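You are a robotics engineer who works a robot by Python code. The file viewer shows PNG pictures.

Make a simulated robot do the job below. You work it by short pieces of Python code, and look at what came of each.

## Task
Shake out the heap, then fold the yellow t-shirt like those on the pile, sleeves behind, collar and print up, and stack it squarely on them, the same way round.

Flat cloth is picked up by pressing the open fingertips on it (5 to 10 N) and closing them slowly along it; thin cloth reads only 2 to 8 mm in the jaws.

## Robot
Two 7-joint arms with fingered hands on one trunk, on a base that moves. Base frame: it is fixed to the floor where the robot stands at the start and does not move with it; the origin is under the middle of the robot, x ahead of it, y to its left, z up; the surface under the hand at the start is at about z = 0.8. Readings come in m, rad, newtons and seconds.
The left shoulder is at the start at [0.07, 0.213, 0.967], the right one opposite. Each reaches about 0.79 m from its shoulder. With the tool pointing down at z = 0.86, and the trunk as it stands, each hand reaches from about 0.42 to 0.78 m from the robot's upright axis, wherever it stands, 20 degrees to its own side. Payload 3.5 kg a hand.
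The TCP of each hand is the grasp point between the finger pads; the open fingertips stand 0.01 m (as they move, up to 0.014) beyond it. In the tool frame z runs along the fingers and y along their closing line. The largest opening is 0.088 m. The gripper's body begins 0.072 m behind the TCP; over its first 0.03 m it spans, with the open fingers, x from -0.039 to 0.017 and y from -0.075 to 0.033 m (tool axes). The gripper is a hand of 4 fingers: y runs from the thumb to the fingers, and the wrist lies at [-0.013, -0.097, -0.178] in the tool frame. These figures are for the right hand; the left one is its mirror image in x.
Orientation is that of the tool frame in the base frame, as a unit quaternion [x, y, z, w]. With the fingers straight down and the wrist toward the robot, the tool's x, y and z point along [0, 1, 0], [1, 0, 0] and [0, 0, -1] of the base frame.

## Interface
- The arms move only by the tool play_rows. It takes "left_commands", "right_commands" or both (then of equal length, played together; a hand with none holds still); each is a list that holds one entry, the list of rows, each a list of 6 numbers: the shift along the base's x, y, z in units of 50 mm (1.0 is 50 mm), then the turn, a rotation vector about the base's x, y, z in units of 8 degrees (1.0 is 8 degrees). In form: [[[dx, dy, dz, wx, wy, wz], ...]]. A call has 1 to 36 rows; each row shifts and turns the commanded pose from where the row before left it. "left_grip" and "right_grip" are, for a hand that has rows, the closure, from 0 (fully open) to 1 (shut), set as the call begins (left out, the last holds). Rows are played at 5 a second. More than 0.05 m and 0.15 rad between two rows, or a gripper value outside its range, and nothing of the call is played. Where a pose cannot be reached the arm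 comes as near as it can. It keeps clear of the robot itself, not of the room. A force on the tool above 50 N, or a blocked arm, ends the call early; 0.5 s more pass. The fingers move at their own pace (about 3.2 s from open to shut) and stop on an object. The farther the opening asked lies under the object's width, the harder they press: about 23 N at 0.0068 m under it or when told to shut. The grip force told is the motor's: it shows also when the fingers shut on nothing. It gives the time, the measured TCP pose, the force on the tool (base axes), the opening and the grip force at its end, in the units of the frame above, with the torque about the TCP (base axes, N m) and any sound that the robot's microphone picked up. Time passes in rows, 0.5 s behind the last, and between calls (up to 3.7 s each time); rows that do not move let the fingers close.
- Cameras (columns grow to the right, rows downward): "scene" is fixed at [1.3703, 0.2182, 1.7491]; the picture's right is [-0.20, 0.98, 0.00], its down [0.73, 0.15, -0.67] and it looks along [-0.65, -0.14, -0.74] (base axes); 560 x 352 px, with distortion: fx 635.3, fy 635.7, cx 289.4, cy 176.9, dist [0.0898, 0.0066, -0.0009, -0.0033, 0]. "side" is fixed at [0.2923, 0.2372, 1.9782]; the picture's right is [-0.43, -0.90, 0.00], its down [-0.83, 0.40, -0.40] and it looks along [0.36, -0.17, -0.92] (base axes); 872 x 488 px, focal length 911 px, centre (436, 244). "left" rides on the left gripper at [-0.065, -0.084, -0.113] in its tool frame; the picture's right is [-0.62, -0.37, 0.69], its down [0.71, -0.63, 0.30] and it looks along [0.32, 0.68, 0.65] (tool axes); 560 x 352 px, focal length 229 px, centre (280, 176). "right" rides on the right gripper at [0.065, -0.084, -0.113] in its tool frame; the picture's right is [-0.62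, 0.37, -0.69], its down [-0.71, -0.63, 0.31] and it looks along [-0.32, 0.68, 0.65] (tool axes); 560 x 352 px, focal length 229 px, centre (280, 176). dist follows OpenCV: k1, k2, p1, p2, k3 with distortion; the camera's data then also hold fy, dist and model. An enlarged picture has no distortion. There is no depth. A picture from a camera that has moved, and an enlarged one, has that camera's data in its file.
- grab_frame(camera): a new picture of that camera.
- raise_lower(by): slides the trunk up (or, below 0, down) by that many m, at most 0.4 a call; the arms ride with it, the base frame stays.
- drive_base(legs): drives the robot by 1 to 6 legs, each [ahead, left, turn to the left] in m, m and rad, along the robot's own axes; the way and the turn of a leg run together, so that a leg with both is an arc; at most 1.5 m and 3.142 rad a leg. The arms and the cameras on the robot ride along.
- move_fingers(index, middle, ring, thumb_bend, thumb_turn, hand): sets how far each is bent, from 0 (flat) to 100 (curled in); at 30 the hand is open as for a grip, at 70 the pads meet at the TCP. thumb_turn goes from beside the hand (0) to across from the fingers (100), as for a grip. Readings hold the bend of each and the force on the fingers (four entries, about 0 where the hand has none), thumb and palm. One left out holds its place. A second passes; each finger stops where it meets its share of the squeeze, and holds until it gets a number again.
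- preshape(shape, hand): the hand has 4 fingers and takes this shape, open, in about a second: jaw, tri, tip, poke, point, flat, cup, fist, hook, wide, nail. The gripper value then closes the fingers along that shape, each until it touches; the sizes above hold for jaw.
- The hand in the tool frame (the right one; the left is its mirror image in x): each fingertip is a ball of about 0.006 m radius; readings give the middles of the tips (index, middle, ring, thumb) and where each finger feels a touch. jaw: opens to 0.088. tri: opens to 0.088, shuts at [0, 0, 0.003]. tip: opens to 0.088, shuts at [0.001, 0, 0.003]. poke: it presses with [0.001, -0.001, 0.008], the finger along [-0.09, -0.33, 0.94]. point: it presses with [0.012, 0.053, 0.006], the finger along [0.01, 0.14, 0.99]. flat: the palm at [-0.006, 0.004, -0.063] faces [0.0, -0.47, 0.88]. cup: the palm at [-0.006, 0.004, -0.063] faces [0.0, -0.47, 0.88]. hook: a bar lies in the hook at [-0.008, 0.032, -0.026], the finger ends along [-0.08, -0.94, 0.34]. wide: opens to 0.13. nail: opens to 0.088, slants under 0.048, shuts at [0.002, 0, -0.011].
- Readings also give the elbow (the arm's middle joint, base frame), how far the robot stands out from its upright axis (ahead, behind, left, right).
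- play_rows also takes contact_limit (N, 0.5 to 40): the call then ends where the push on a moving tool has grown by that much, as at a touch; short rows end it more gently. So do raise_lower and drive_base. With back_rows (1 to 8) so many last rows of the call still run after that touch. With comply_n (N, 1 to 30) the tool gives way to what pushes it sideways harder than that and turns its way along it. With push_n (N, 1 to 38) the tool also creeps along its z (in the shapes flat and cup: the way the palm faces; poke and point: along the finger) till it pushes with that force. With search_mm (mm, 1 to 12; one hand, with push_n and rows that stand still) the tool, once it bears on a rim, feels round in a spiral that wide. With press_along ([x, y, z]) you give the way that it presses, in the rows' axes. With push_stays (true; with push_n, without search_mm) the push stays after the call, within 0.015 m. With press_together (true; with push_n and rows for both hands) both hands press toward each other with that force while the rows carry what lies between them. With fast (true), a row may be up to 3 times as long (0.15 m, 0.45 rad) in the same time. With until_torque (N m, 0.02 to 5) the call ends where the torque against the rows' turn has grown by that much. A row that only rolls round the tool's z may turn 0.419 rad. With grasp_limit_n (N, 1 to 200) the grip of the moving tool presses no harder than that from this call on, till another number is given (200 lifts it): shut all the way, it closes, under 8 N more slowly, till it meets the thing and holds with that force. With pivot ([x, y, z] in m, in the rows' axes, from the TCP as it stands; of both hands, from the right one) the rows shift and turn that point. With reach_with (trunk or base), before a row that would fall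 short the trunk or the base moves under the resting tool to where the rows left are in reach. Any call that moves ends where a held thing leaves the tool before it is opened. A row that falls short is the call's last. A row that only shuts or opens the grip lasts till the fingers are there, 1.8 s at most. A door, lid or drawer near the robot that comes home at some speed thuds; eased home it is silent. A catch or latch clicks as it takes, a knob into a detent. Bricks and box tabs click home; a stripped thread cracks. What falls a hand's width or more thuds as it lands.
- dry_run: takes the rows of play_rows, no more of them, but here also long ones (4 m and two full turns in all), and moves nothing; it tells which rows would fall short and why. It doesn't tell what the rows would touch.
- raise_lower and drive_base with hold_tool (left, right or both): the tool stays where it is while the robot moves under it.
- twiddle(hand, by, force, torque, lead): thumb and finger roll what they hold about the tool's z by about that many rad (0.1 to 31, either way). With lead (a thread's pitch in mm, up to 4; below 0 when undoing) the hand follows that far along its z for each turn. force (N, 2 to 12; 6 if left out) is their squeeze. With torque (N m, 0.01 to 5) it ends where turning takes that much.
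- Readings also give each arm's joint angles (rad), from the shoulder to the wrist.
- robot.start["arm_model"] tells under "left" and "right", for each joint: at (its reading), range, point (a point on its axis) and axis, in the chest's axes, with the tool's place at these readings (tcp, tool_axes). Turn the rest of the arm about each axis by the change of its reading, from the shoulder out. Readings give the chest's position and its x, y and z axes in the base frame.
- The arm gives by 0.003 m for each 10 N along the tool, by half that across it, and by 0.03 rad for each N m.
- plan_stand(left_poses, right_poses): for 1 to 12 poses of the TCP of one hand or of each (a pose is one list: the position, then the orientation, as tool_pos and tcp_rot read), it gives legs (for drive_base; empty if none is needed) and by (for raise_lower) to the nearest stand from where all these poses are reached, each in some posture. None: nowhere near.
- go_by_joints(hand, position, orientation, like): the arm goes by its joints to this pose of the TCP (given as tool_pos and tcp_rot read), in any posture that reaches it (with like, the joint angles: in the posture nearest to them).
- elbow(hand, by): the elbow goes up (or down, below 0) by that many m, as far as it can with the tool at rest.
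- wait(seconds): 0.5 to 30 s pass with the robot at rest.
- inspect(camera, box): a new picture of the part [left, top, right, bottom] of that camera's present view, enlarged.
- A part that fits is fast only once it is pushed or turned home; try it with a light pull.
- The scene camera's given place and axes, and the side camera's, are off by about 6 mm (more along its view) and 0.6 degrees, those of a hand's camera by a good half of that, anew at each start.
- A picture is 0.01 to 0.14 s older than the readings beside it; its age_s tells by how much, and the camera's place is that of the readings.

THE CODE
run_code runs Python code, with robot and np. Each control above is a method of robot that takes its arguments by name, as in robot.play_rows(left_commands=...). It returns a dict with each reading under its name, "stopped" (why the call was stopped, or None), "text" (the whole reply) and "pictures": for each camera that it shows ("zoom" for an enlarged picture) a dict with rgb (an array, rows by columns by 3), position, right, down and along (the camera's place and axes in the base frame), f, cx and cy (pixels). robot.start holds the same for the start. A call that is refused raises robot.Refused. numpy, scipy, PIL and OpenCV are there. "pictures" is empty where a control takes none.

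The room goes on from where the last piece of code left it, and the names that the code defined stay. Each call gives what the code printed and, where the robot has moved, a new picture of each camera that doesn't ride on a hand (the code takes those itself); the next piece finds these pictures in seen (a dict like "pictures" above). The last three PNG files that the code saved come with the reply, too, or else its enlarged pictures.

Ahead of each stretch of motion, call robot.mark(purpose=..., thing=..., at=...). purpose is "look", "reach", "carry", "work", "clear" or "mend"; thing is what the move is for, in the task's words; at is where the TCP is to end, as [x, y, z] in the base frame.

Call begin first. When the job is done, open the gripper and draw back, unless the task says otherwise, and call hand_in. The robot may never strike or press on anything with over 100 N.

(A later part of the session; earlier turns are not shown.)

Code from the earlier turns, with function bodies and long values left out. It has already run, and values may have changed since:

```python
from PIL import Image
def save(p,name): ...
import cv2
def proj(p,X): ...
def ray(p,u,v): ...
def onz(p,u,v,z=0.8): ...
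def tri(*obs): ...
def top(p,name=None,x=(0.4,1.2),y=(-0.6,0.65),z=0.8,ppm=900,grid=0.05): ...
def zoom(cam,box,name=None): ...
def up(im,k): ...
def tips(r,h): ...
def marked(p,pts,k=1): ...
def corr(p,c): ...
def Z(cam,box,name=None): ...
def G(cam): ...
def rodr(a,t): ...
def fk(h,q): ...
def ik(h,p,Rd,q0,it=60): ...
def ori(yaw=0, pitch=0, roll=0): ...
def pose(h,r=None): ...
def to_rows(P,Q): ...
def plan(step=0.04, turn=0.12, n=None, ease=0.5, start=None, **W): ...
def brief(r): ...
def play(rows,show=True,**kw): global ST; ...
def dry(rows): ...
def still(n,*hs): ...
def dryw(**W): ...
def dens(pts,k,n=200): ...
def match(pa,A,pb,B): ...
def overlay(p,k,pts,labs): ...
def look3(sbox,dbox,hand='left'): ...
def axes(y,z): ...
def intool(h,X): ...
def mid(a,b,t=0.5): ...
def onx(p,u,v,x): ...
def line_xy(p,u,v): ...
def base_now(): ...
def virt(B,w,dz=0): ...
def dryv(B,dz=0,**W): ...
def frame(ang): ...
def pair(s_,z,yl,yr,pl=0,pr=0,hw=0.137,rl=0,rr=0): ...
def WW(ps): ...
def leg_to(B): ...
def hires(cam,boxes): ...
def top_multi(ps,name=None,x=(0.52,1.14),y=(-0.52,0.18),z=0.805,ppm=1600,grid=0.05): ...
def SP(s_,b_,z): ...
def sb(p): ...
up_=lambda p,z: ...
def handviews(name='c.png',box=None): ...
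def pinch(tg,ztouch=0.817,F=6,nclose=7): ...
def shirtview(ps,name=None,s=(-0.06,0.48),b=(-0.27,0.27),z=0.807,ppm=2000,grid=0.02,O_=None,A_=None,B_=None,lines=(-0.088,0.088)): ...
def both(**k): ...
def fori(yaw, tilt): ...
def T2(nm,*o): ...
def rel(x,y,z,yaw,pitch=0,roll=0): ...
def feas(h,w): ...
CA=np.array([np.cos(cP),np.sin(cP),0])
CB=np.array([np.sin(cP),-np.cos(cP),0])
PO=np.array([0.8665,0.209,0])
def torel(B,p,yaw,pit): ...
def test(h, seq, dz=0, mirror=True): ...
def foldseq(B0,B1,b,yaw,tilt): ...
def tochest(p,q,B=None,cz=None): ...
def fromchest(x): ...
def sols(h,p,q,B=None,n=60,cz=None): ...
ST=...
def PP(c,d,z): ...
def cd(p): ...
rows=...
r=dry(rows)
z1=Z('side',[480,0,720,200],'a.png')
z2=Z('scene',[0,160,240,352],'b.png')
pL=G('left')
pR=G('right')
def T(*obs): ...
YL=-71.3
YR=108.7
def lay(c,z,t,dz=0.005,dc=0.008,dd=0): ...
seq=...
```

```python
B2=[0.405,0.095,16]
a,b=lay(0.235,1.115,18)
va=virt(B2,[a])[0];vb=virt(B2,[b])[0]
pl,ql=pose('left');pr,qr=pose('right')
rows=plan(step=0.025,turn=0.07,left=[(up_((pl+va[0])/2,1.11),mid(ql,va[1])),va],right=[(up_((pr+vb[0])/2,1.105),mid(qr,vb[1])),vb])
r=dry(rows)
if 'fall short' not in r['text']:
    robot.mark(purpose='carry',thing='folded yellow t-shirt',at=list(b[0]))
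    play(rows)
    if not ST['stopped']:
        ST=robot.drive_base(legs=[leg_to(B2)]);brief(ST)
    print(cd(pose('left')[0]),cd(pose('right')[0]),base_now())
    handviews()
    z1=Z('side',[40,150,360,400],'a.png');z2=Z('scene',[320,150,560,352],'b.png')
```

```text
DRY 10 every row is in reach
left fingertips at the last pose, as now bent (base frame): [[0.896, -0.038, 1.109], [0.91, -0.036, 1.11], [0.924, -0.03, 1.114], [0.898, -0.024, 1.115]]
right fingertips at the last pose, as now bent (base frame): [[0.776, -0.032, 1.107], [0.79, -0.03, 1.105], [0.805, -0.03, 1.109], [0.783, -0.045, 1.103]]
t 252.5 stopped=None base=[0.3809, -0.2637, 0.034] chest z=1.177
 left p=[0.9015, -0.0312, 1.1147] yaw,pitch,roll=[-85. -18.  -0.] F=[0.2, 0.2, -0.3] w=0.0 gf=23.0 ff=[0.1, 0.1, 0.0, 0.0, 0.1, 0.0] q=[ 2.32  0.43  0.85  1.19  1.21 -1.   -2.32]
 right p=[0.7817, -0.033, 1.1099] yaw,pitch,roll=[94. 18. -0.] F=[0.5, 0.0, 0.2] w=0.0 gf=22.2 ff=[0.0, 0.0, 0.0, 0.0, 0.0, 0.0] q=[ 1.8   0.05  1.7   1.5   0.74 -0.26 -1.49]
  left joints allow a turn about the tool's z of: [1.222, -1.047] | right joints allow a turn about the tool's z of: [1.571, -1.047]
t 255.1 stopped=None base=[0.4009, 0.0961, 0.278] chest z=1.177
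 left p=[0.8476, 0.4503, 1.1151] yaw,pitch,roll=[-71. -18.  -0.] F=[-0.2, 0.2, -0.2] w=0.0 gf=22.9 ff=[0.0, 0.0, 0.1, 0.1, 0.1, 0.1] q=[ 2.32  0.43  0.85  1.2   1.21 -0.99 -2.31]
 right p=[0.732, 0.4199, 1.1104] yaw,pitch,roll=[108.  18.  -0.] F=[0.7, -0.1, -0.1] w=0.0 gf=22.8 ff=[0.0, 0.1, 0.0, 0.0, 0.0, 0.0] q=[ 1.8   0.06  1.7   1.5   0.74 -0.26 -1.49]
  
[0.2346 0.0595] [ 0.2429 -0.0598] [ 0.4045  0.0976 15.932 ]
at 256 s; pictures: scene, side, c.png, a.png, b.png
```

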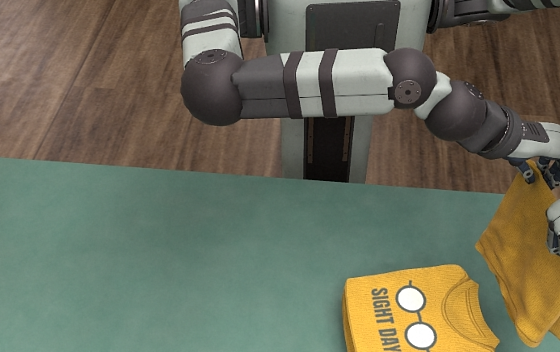

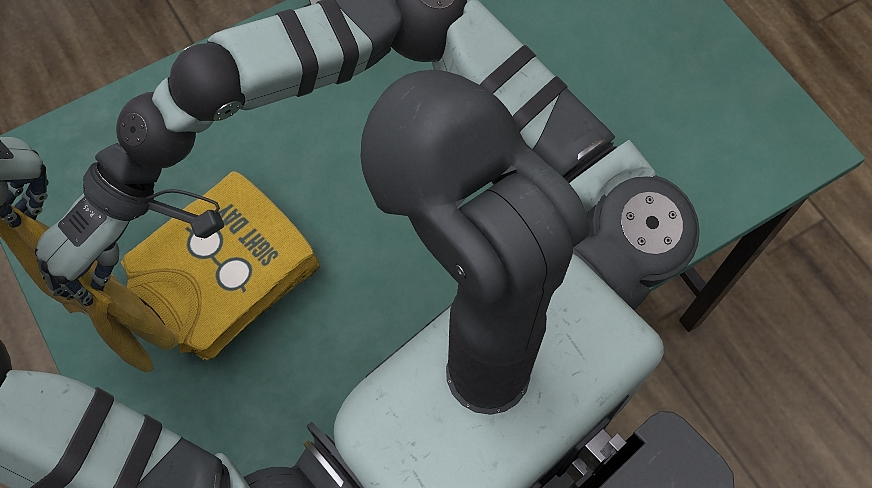

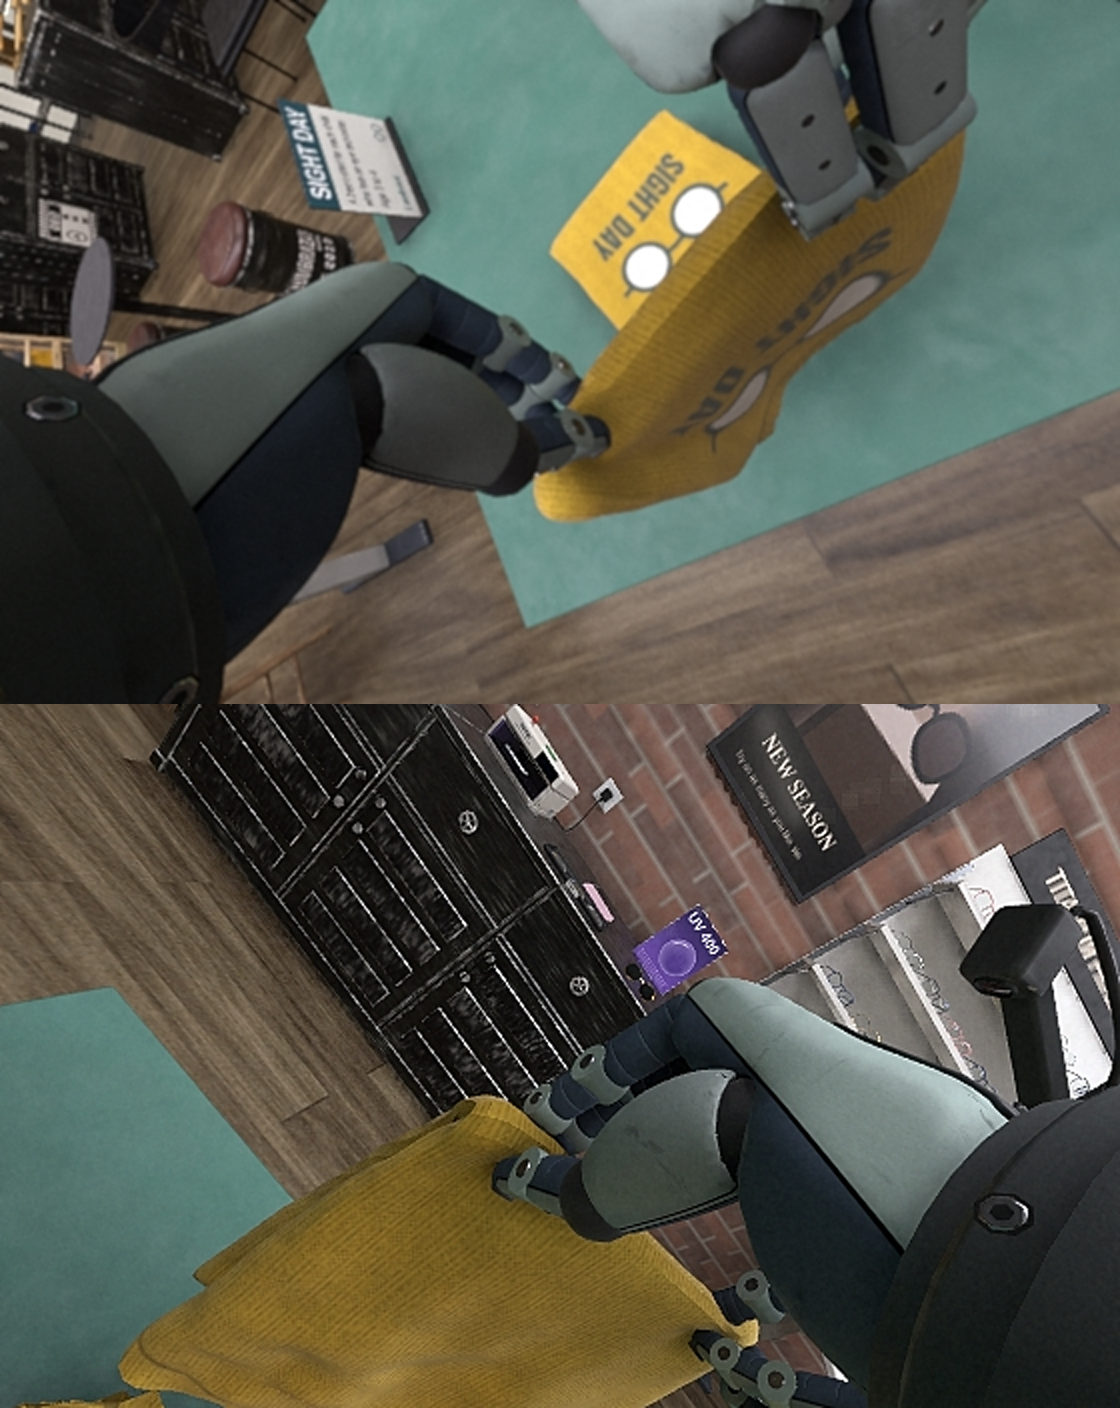

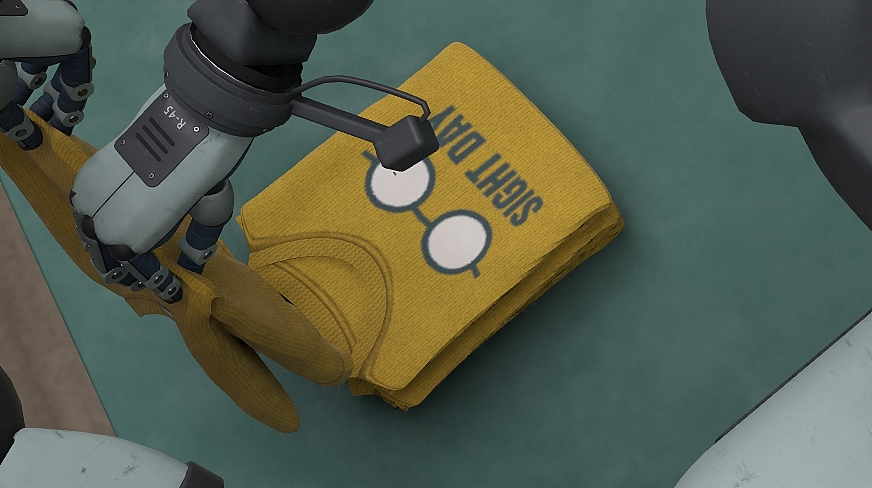

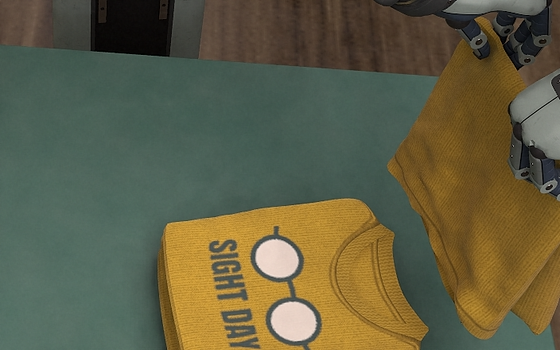

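```python
pL=G('left');pR=G('right')
for n,obs in dict(hemN=[(z1,(345,383)),(z2,(389,168)),(pR,(60,331))],shN=[(z1,(292,431)),(pR,(97,286))],lensN=[(z1,(456,243)),(z2,(276,260)),(pL,(348.5,104.5))],lensF=[(z2,(295,323)),(pL,(323,133))],lensN2=[(z1,(456,243)),(z2,(276,260))]).items():
    X,e=T(*obs);print(n,cd(X),round(X[2],3),round(e,4))
for nm,uv in dict(N=(348.5,104.5),F=(323,133)).items():print(nm,cd(onz(pL,*uv,0.857)) if onz.__code__.co_argcount==4 else None)
pts=list(tips(ST,'left'))+list(tips(ST,'right'))
Image.fromarray(np.array(marked(z1,pts,1))).save('a.png');Image.fromarray(np.array(marked(z2,pts,2))).save('b.png')
```

```text
hemN [ 0.2074 -0.0854] 0.911 0.0045
shN [ 0.2532 -0.0808] 0.891 0.003
lensN [ 0.0935 -0.0375] 0.864 0.0068
lensF [0.0911 0.0273] 0.865 0.0059
lensN2 [ 0.0964 -0.0358] 0.857 0.0011
N [ 0.0834 -0.0417]
F [0.0827 0.0235]
at 258 s; pictures: a.png, b.png
```

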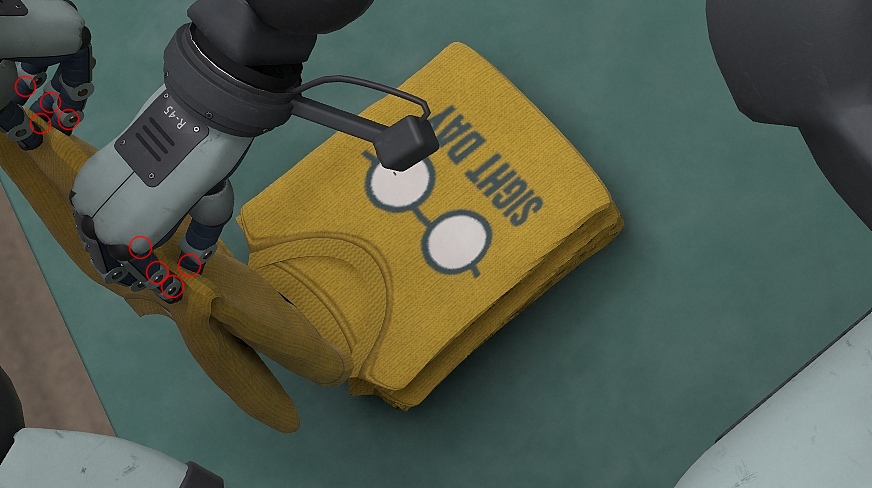

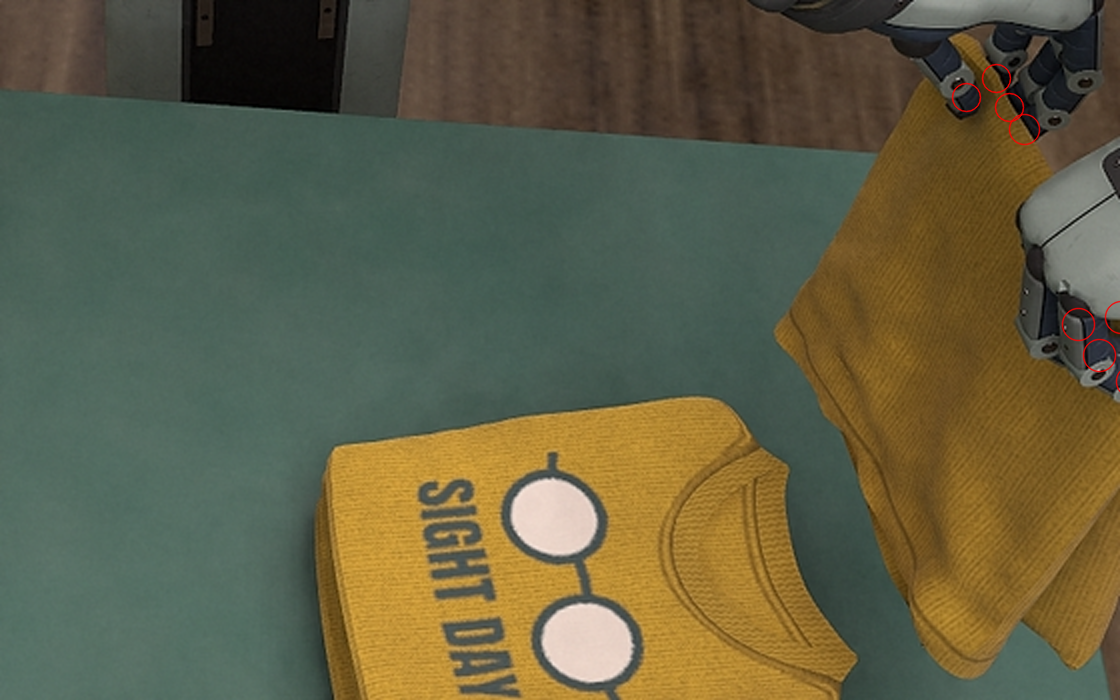

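```python
seq=[lay(0.252,1.085,22),lay(0.250,1.048,25),lay(0.205,1.040,26),lay(0.15,1.022,27,0.004,0.009)]
rows=plan(step=0.014,left=[a for a,b in seq],right=[b for a,b in seq])
r=dry(rows)
if 'fall short' not in r['text']:
    robot.mark(purpose='carry',thing='folded yellow t-shirt onto the pile',at=list(PP(0.012,-0.06,0.885)))
    play(rows)
    handviews()
    z1=Z('side',[40,150,360,400],'a.png');z2=Z('scene',[320,150,560,352],'b.png')
```

```text
DRY 15 every row is in reach
left fingertips at the last pose, as now bent (base frame): [[0.869, 0.365, 1.015], [0.883, 0.371, 1.017], [0.896, 0.379, 1.022], [0.868, 0.378, 1.024]]
right fingertips at the last pose, as now bent (base frame): [[0.752, 0.343, 1.015], [0.765, 0.348, 1.014], [0.78, 0.351, 1.017], [0.762, 0.333, 1.01]]
t 261.9 stopped=None base=[0.4009, 0.0962, 0.278] chest z=1.177
 left p=[0.8737, 0.3716, 1.0213] yaw,pitch,roll=[-71. -27.  -0.] F=[-0.1, 0.8, 0.1] w=0.0 gf=23.6 ff=[0.0, 0.1, 0.0, 0.0, 0.1, 0.1] q=[ 2.12  0.27  0.98  1.3   1.11 -0.7  -2.02]
 right p=[0.7582, 0.3425, 1.0179] yaw,pitch,roll=[109.  27.   0.] F=[0.3, 0.1, -0.1] w=0.0 gf=22.9 ff=[0.1, 0.1, 0.1, 0.0, 0.0, 0.0] q=[ 1.51  0.41  1.61  1.81  0.51 -0.18 -1.72]
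  left joints allow a turn about the tool's z of: [1.396, -1.047] | right joints allow a turn about the tool's z of: [2.618, -1.396]
at 262 s; pictures: scene, side, c.png, a.png, b.png
```

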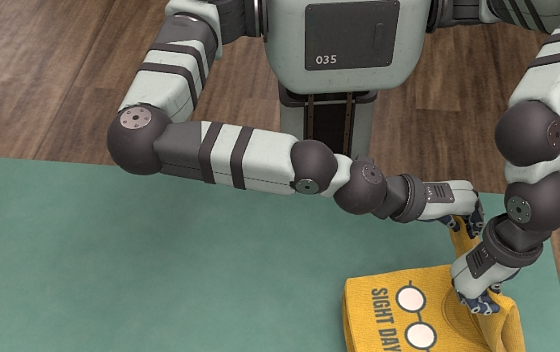

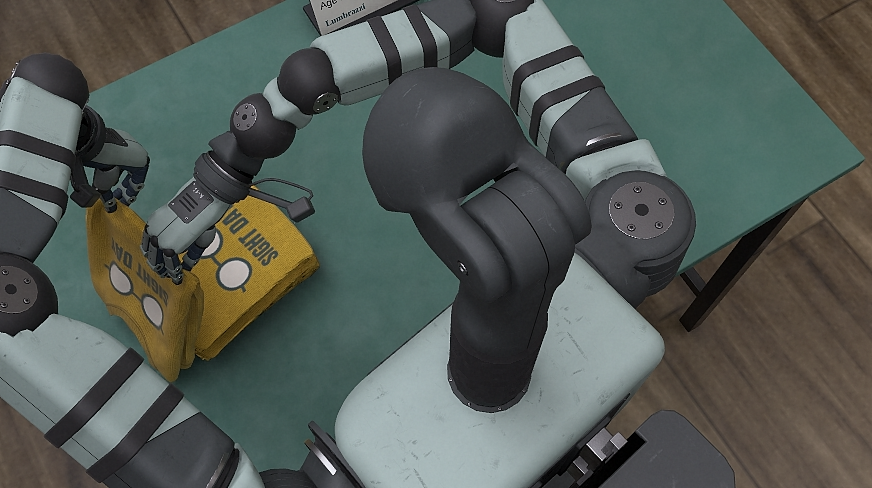

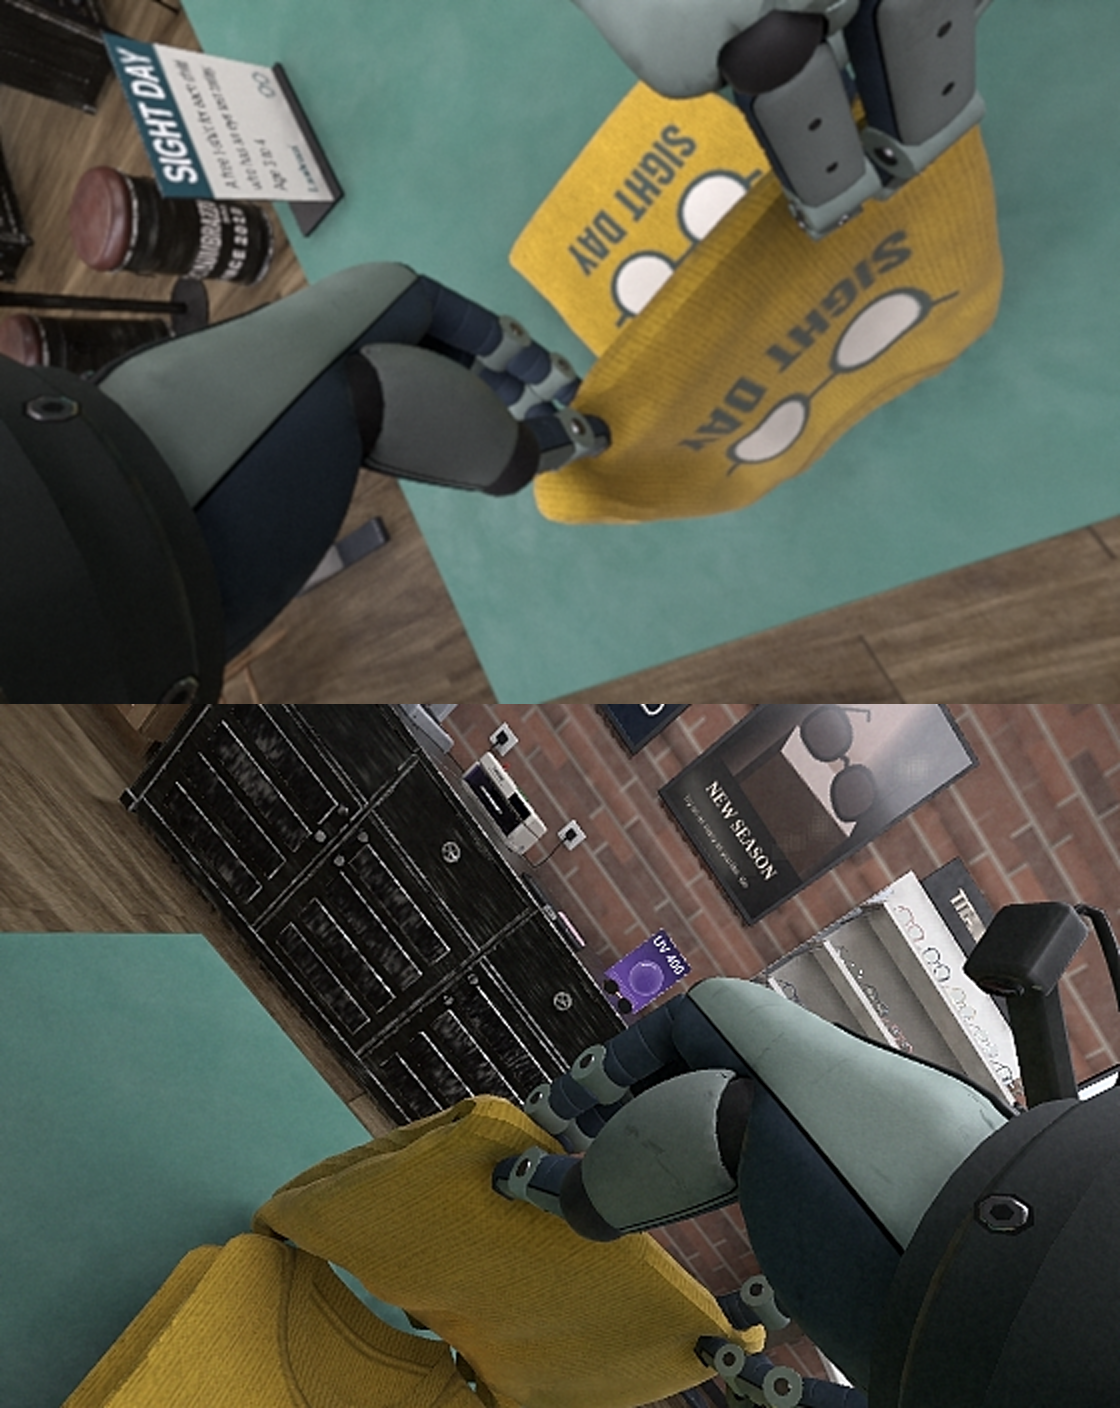

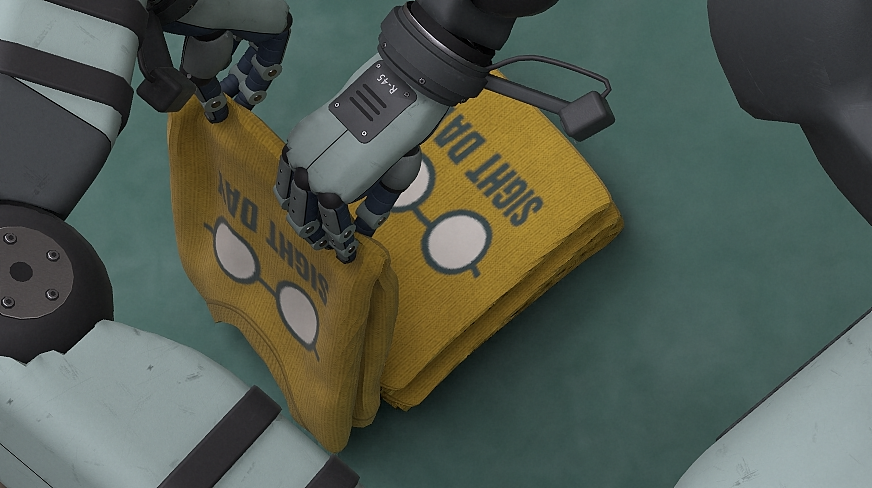

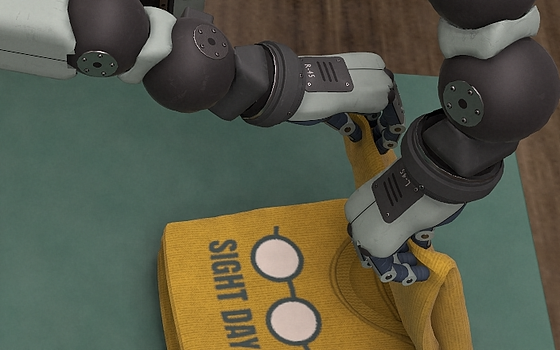

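```python
seq=[lay(0.10,0.993,28,0.003,0.010),lay(0.055,0.948,29,0.002,0.011),lay(0.035,0.918,30,0.0,0.012)]
rows=plan(step=0.014,left=[a for a,b in seq],right=[b for a,b in seq])
r=dry(rows)
def pv(name=None,z=0.875,cams=('side','scene')):
    ims=[]
    for cam in cams:
        ps=[G(cam),Z(cam,[70,150,350,380] if cam=='side' else [320,220,530,352])]
        im=shirtview(ps,None,s=(-0.27,0.05),b=(-0.13,0.13),z=z,ppm=2800,O_=PO,A_=-CA,B_=CB)
        for c_ in(-0.007,0.213):
            u=int((0.27-c_)*2800);cv2.line(im,(u,0),(u,im.shape[0]),(255,0,0),1)
        ims.append(im)
    Image.fromarray(np.vstack(ims)).save(name or 'a.png')
if 'fall short' not in r['text']:
    play(rows)
    handviews()
    pv('a.png');z1=Z('side',[40,150,360,400],'b.png')
```

```text
DRY 14 every row is in reach
left fingertips at the last pose, as now bent (base frame): [[0.907, 0.255, 0.912], [0.921, 0.261, 0.913], [0.933, 0.268, 0.919], [0.906, 0.267, 0.92]]
right fingertips at the last pose, as now bent (base frame): [[0.789, 0.235, 0.916], [0.802, 0.24, 0.914], [0.816, 0.243, 0.918], [0.798, 0.225, 0.91]]
t 265.9 stopped=None base=[0.4009, 0.0962, 0.278] chest z=1.176
 left p=[0.9112, 0.2621, 0.9197] yaw,pitch,roll=[-71. -30.   0.] F=[-0.5, 0.3, 0.1] w=0.0 gf=22.9 ff=[0.1, 0.0, 0.1, 0.0, 0.0, 0.1] q=[ 1.87 -0.1   0.93  1.03  0.99 -0.62 -1.85]
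 right p=[0.7944, 0.2338, 0.9179] yaw,pitch,roll=[108.  30.  -0.] F=[1.4, 0.6, 0.6] w=0.0 gf=22.8 ff=[0.0, 0.0, 0.0, 0.0, 0.0, 0.0] q=[ 1.31  0.74  1.48  1.86  0.35 -0.35 -2.04]
  left joints allow a turn about the tool's z of: [0.698, -1.047] | right joints allow a turn about the tool's z of: [1.396, -1.396]
at 266 s; pictures: scene, side, c.png, a.png, b.png
```

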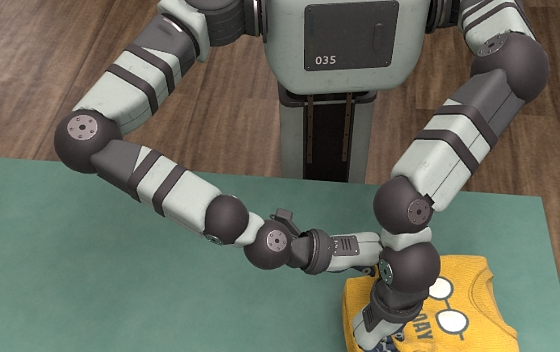

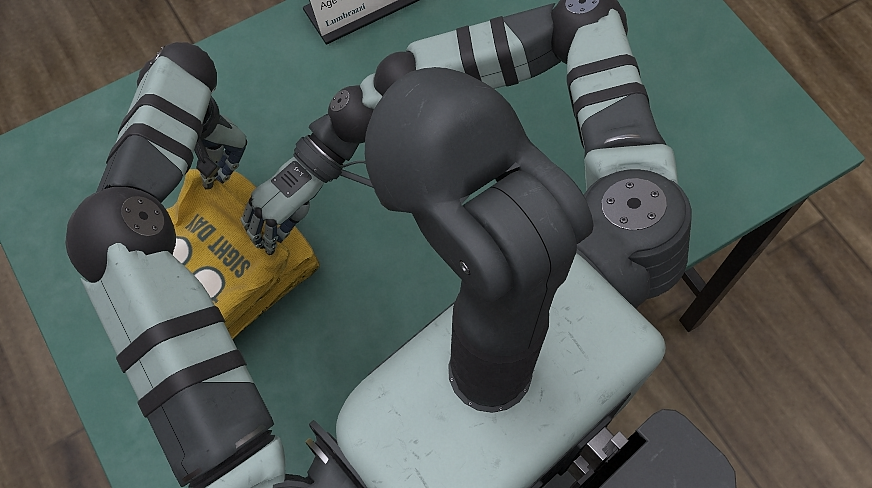

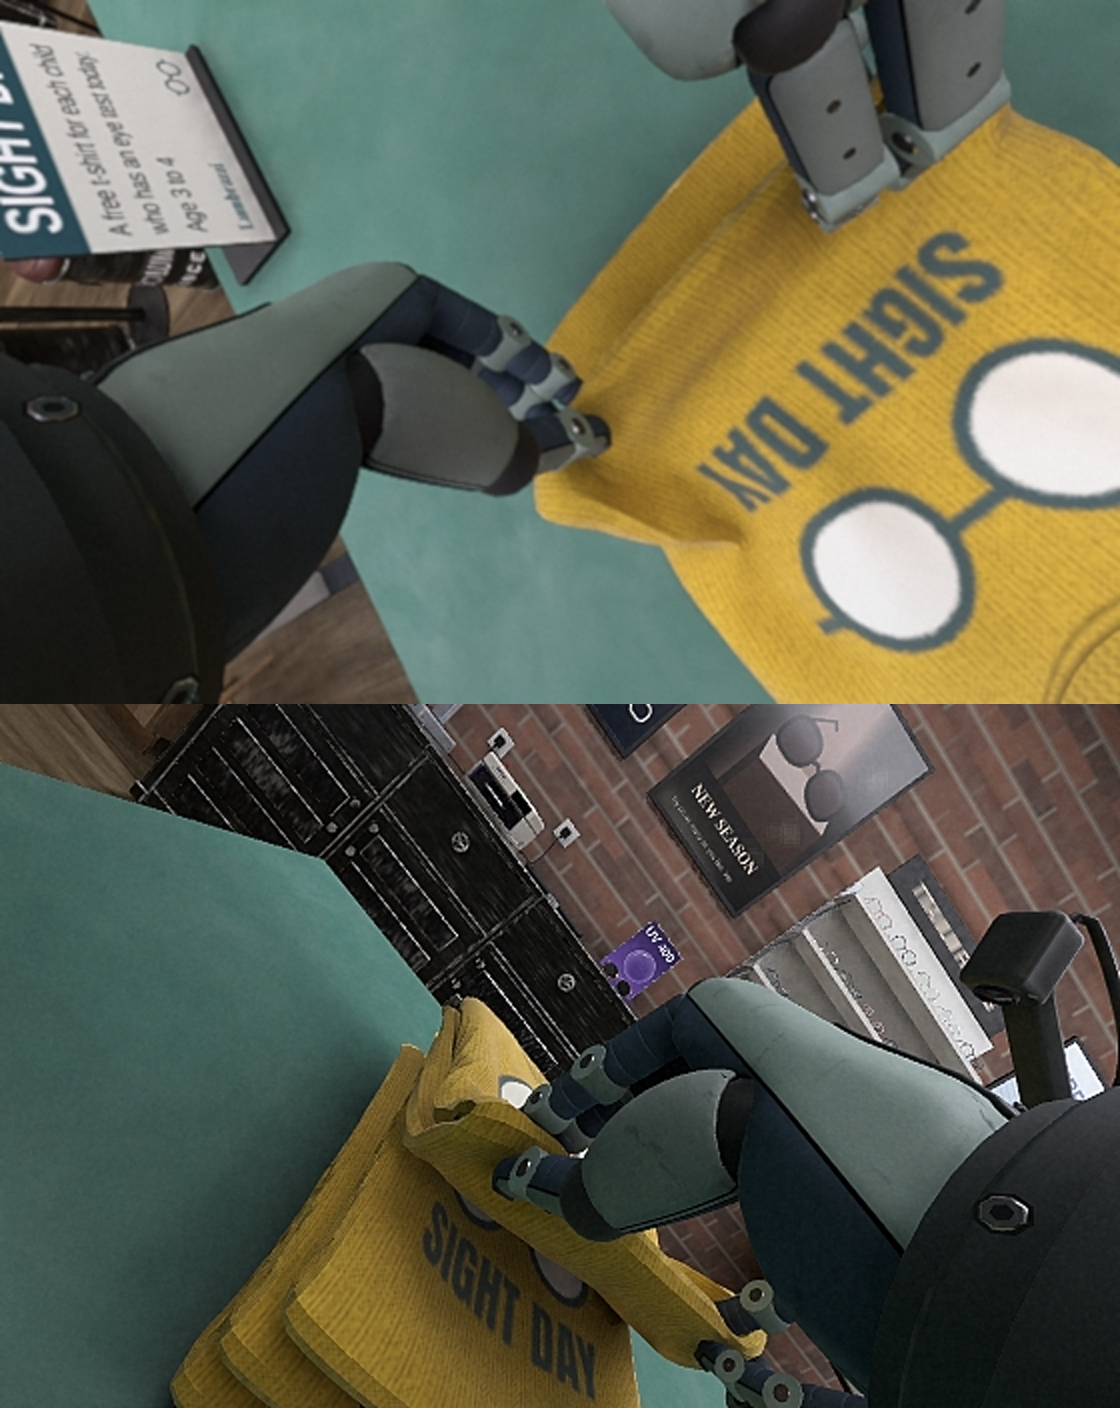

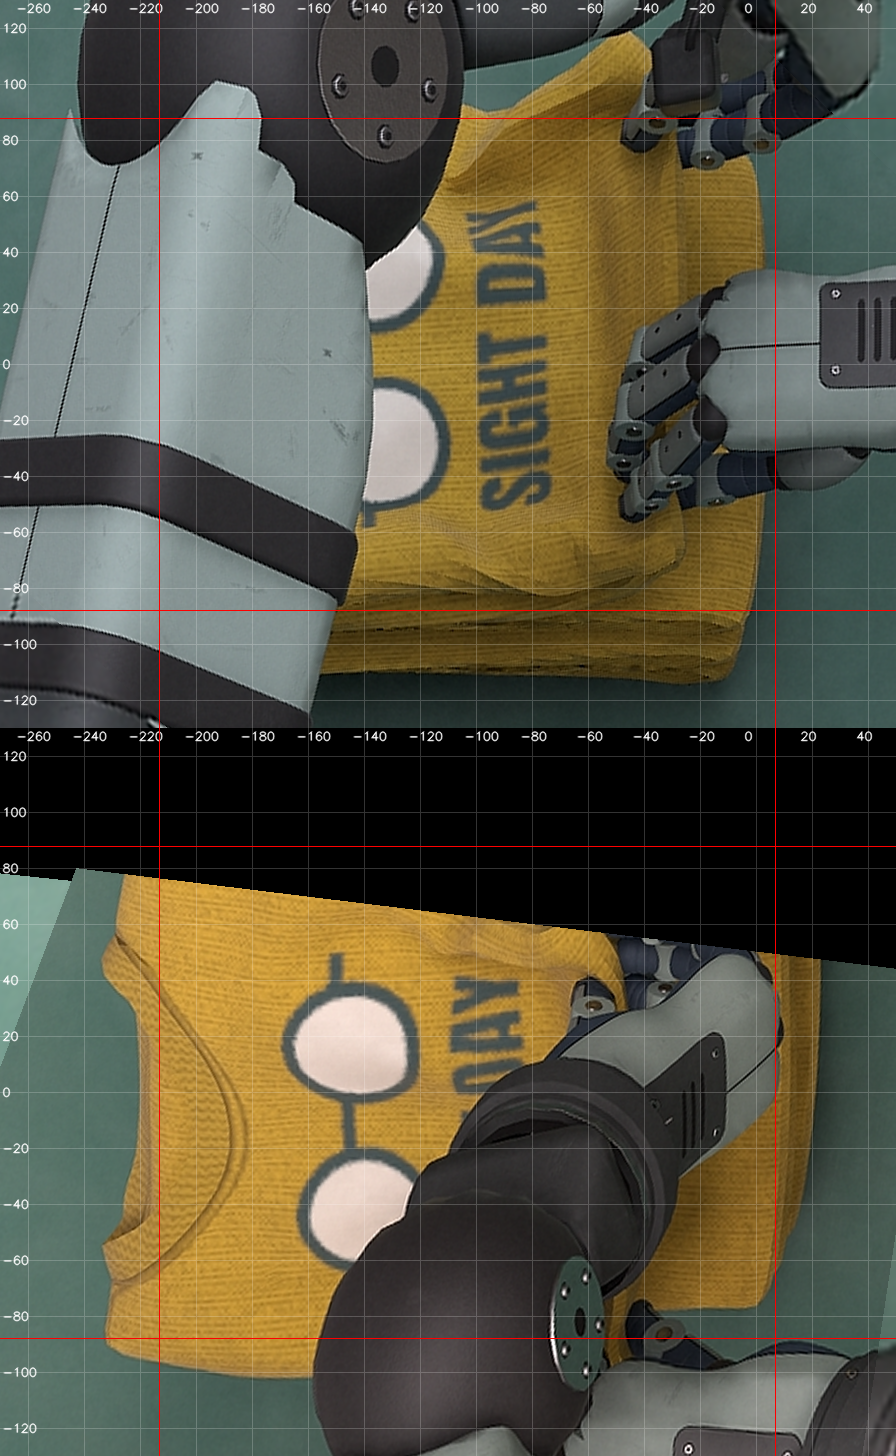

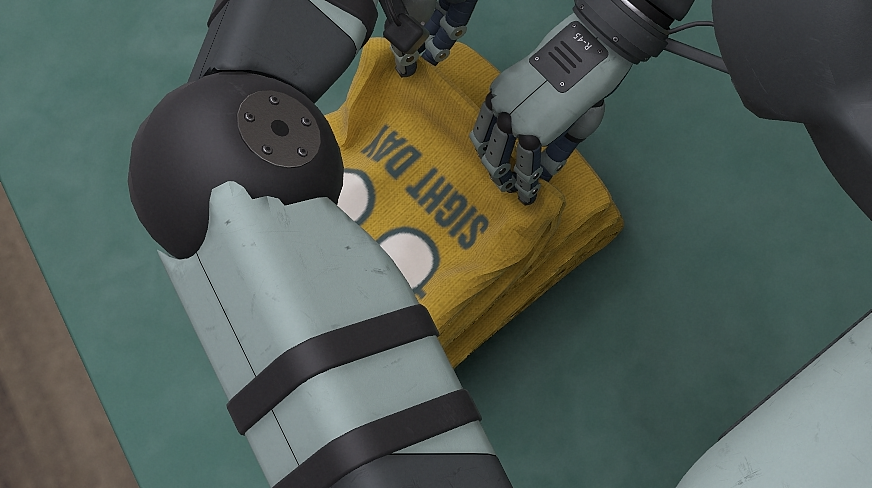

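```python
seq=[lay(0.012,0.905,30,0.0,0.013),lay(-0.003,0.895,30,-0.001,0.014)]
rows=plan(step=0.009,left=[a for a,b in seq],right=[b for a,b in seq])
r=dry(rows)
if 'fall short' not in r['text']:
    play(rows)
    handviews()
    pv('a.png',z=0.885);z1=Z('side',[40,150,360,400],'b.png')
```

```text
DRY 6 every row is in reach
left fingertips at the last pose, as now bent (base frame): [[0.919, 0.218, 0.887], [0.933, 0.224, 0.889], [0.945, 0.231, 0.894], [0.918, 0.23, 0.896]]
right fingertips at the last pose, as now bent (base frame): [[0.8, 0.201, 0.894], [0.813, 0.207, 0.892], [0.828, 0.21, 0.895], [0.81, 0.191, 0.888]]
t 267.9 stopped=None base=[0.4009, 0.0962, 0.278] chest z=1.176
 left p=[0.9233, 0.2246, 0.8945] yaw,pitch,roll=[-71. -30.  -0.] F=[-0.7, 0.7, 0.1] w=0.0 gf=23.4 ff=[0.1, 0.0, 0.1, 0.1, 0.1, 0.0] q=[ 1.78 -0.26  0.85  0.82  0.95 -0.71 -1.83]
 right p=[0.8059, 0.2005, 0.8962] yaw,pitch,roll=[109.  30.  -0.] F=[0.9, 0.5, 0.6] w=0.0 gf=23.0 ff=[0.0, 0.0, 0.0, 0.0, 0.0, 0.0] q=[ 1.29  0.82  1.44  1.82  0.33 -0.44 -2.12]
  left joints allow a turn about the tool's z of: [0.349, -1.047] | right joints allow a turn about the tool's z of: [1.571, -1.396]
at 268 s; pictures: scene, side, c.png, a.png, b.png
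```

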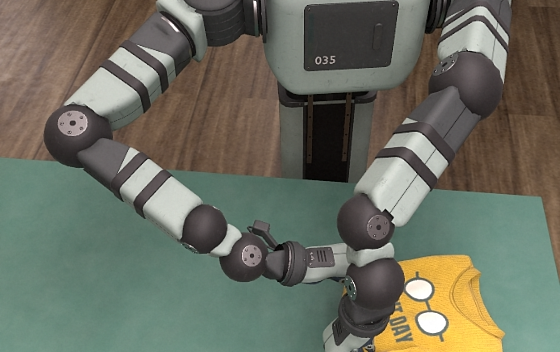

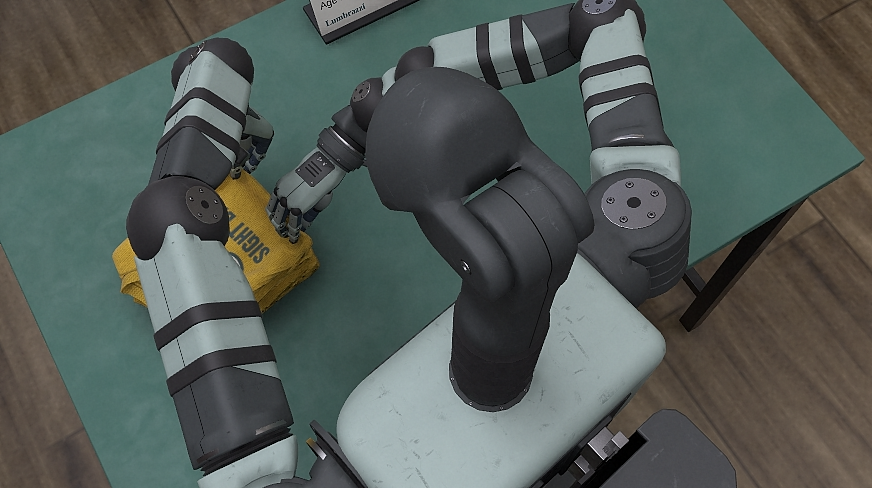

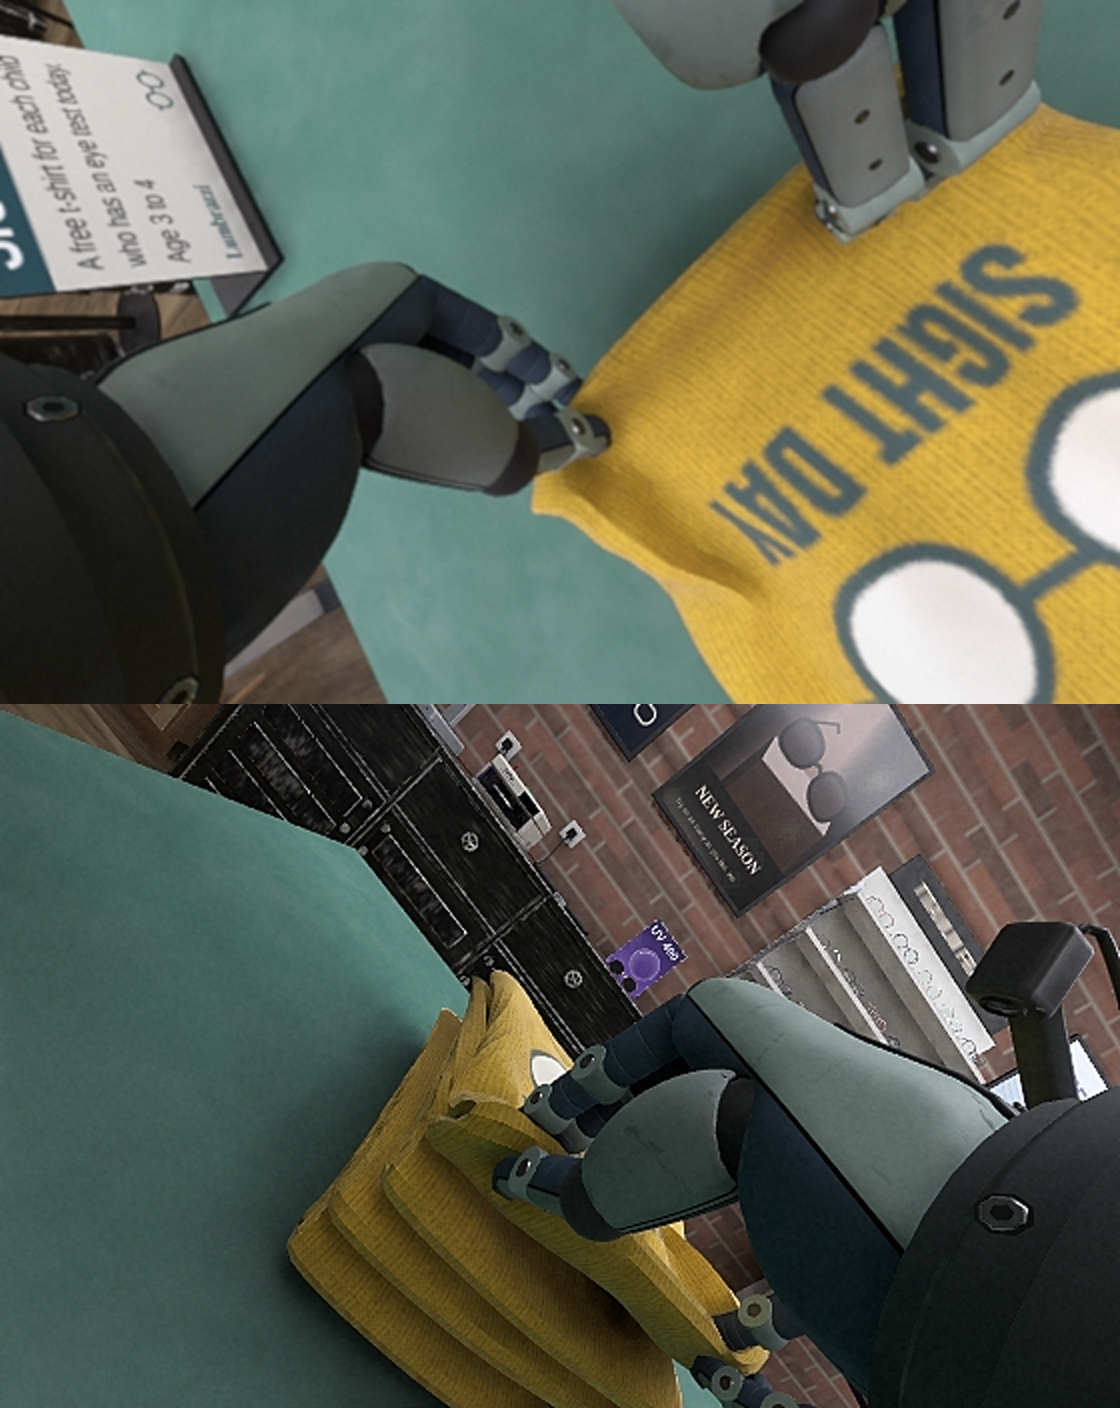

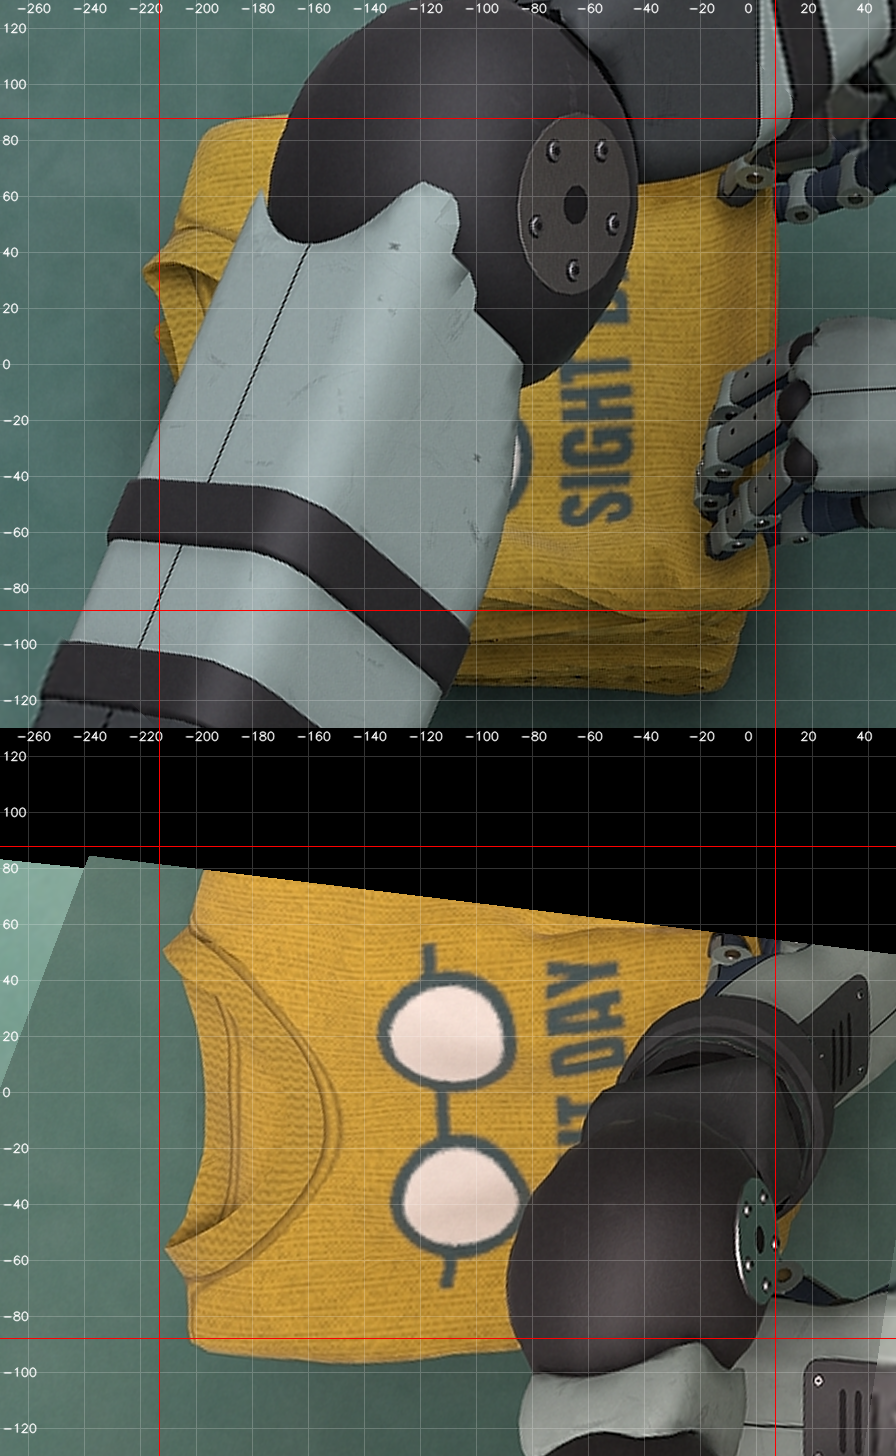

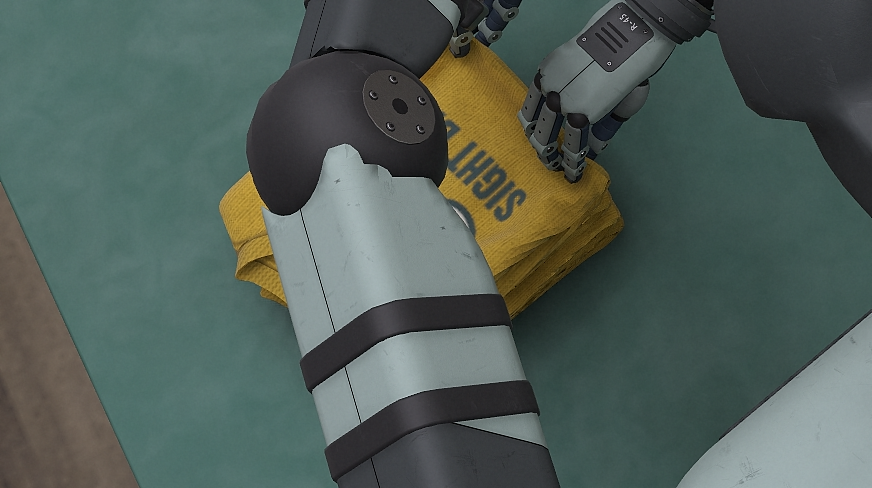

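```python
seq=[lay(-0.006,0.876,30,-0.001,0.014)]
rows=plan(step=0.007,left=[a for a,b in seq],right=[b for a,b in seq])
r=dry(rows)
if 'fall short' not in r['text']:
    play(rows,contact_limit=4,show=False);print(ST['stopped'])
    robot.mark(purpose='clear',thing='folded yellow t-shirt',at=list(pose('right')[0]))
    play(still(4,'left','right'),left_grip=0.68,right_grip=0.68)
    handviews()
    pv('a.png',z=0.88);z1=Z('side',[160,150,350,330],'b.png')
    for h in('left','right'):print(h,[(cd(t),round(t[2],4)) for t in tips(ST,h)])
```

```text
DRY 4 every row is in reach
left fingertips at the last pose, as now bent (base frame): [[0.92, 0.216, 0.868], [0.934, 0.222, 0.87], [0.946, 0.229, 0.875], [0.919, 0.227, 0.877]]
right fingertips at the last pose, as now bent (base frame): [[0.802, 0.198, 0.874], [0.814, 0.204, 0.873], [0.829, 0.207, 0.876], [0.811, 0.188, 0.868]]
stopped in row 4 (right hand): the force on the tool changed by as much as was asked; the commanded pose now lies on the row's line, as far along as the tool got
t 270.9 stopped=None base=[0.4009, 0.0962, 0.278] chest z=1.177
 left p=[0.9242, 0.2228, 0.8836] yaw,pitch,roll=[-71. -30.   0.] F=[0.6, 0.6, 0.1] w=0.0312 gf=0.0 ff=[0.1, 0.0, 0.0, 0.0, 0.0, 0.0] q=[ 1.76 -0.26  0.85  0.82  0.93 -0.68 -1.82]
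 right p=[0.8061, 0.1984, 0.8858] yaw,pitch,roll=[109.  30.   0.] F=[0.2, 0.1, 0.3] w=0.0293 gf=0.1 ff=[0.1, 0.0, 0.0, 0.0, 0.0, 0.0] q=[ 1.26  0.81  1.46  1.8   0.35 -0.44 -2.15]
  left joints allow a turn about the tool's z of: [0.349, -1.047] | right joints allow a turn about the tool's z of: [1.571, -1.396]
left [(array([-0.0208,  0.0541]), np.float64(0.8708)), (array([-0.0215,  0.068 ]), np.float64(0.8703)), (array([-0.0237,  0.0815]), np.float64(0.873)), (array([0.014 , 0.0595]), np.float64(0.8919))]
right [(array([ 0.0278, -0.0662]), np.float64(0.8934)), (array([ 0.0276, -0.0521]), np.float64(0.8935)), (array([ 0.0265, -0.0379]), np.float64(0.8957)), (array([-0.008 , -0.0602]), np.float64(0.8736))]
at 271 s; pictures: scene, side, c.png, a.png, b.png
```

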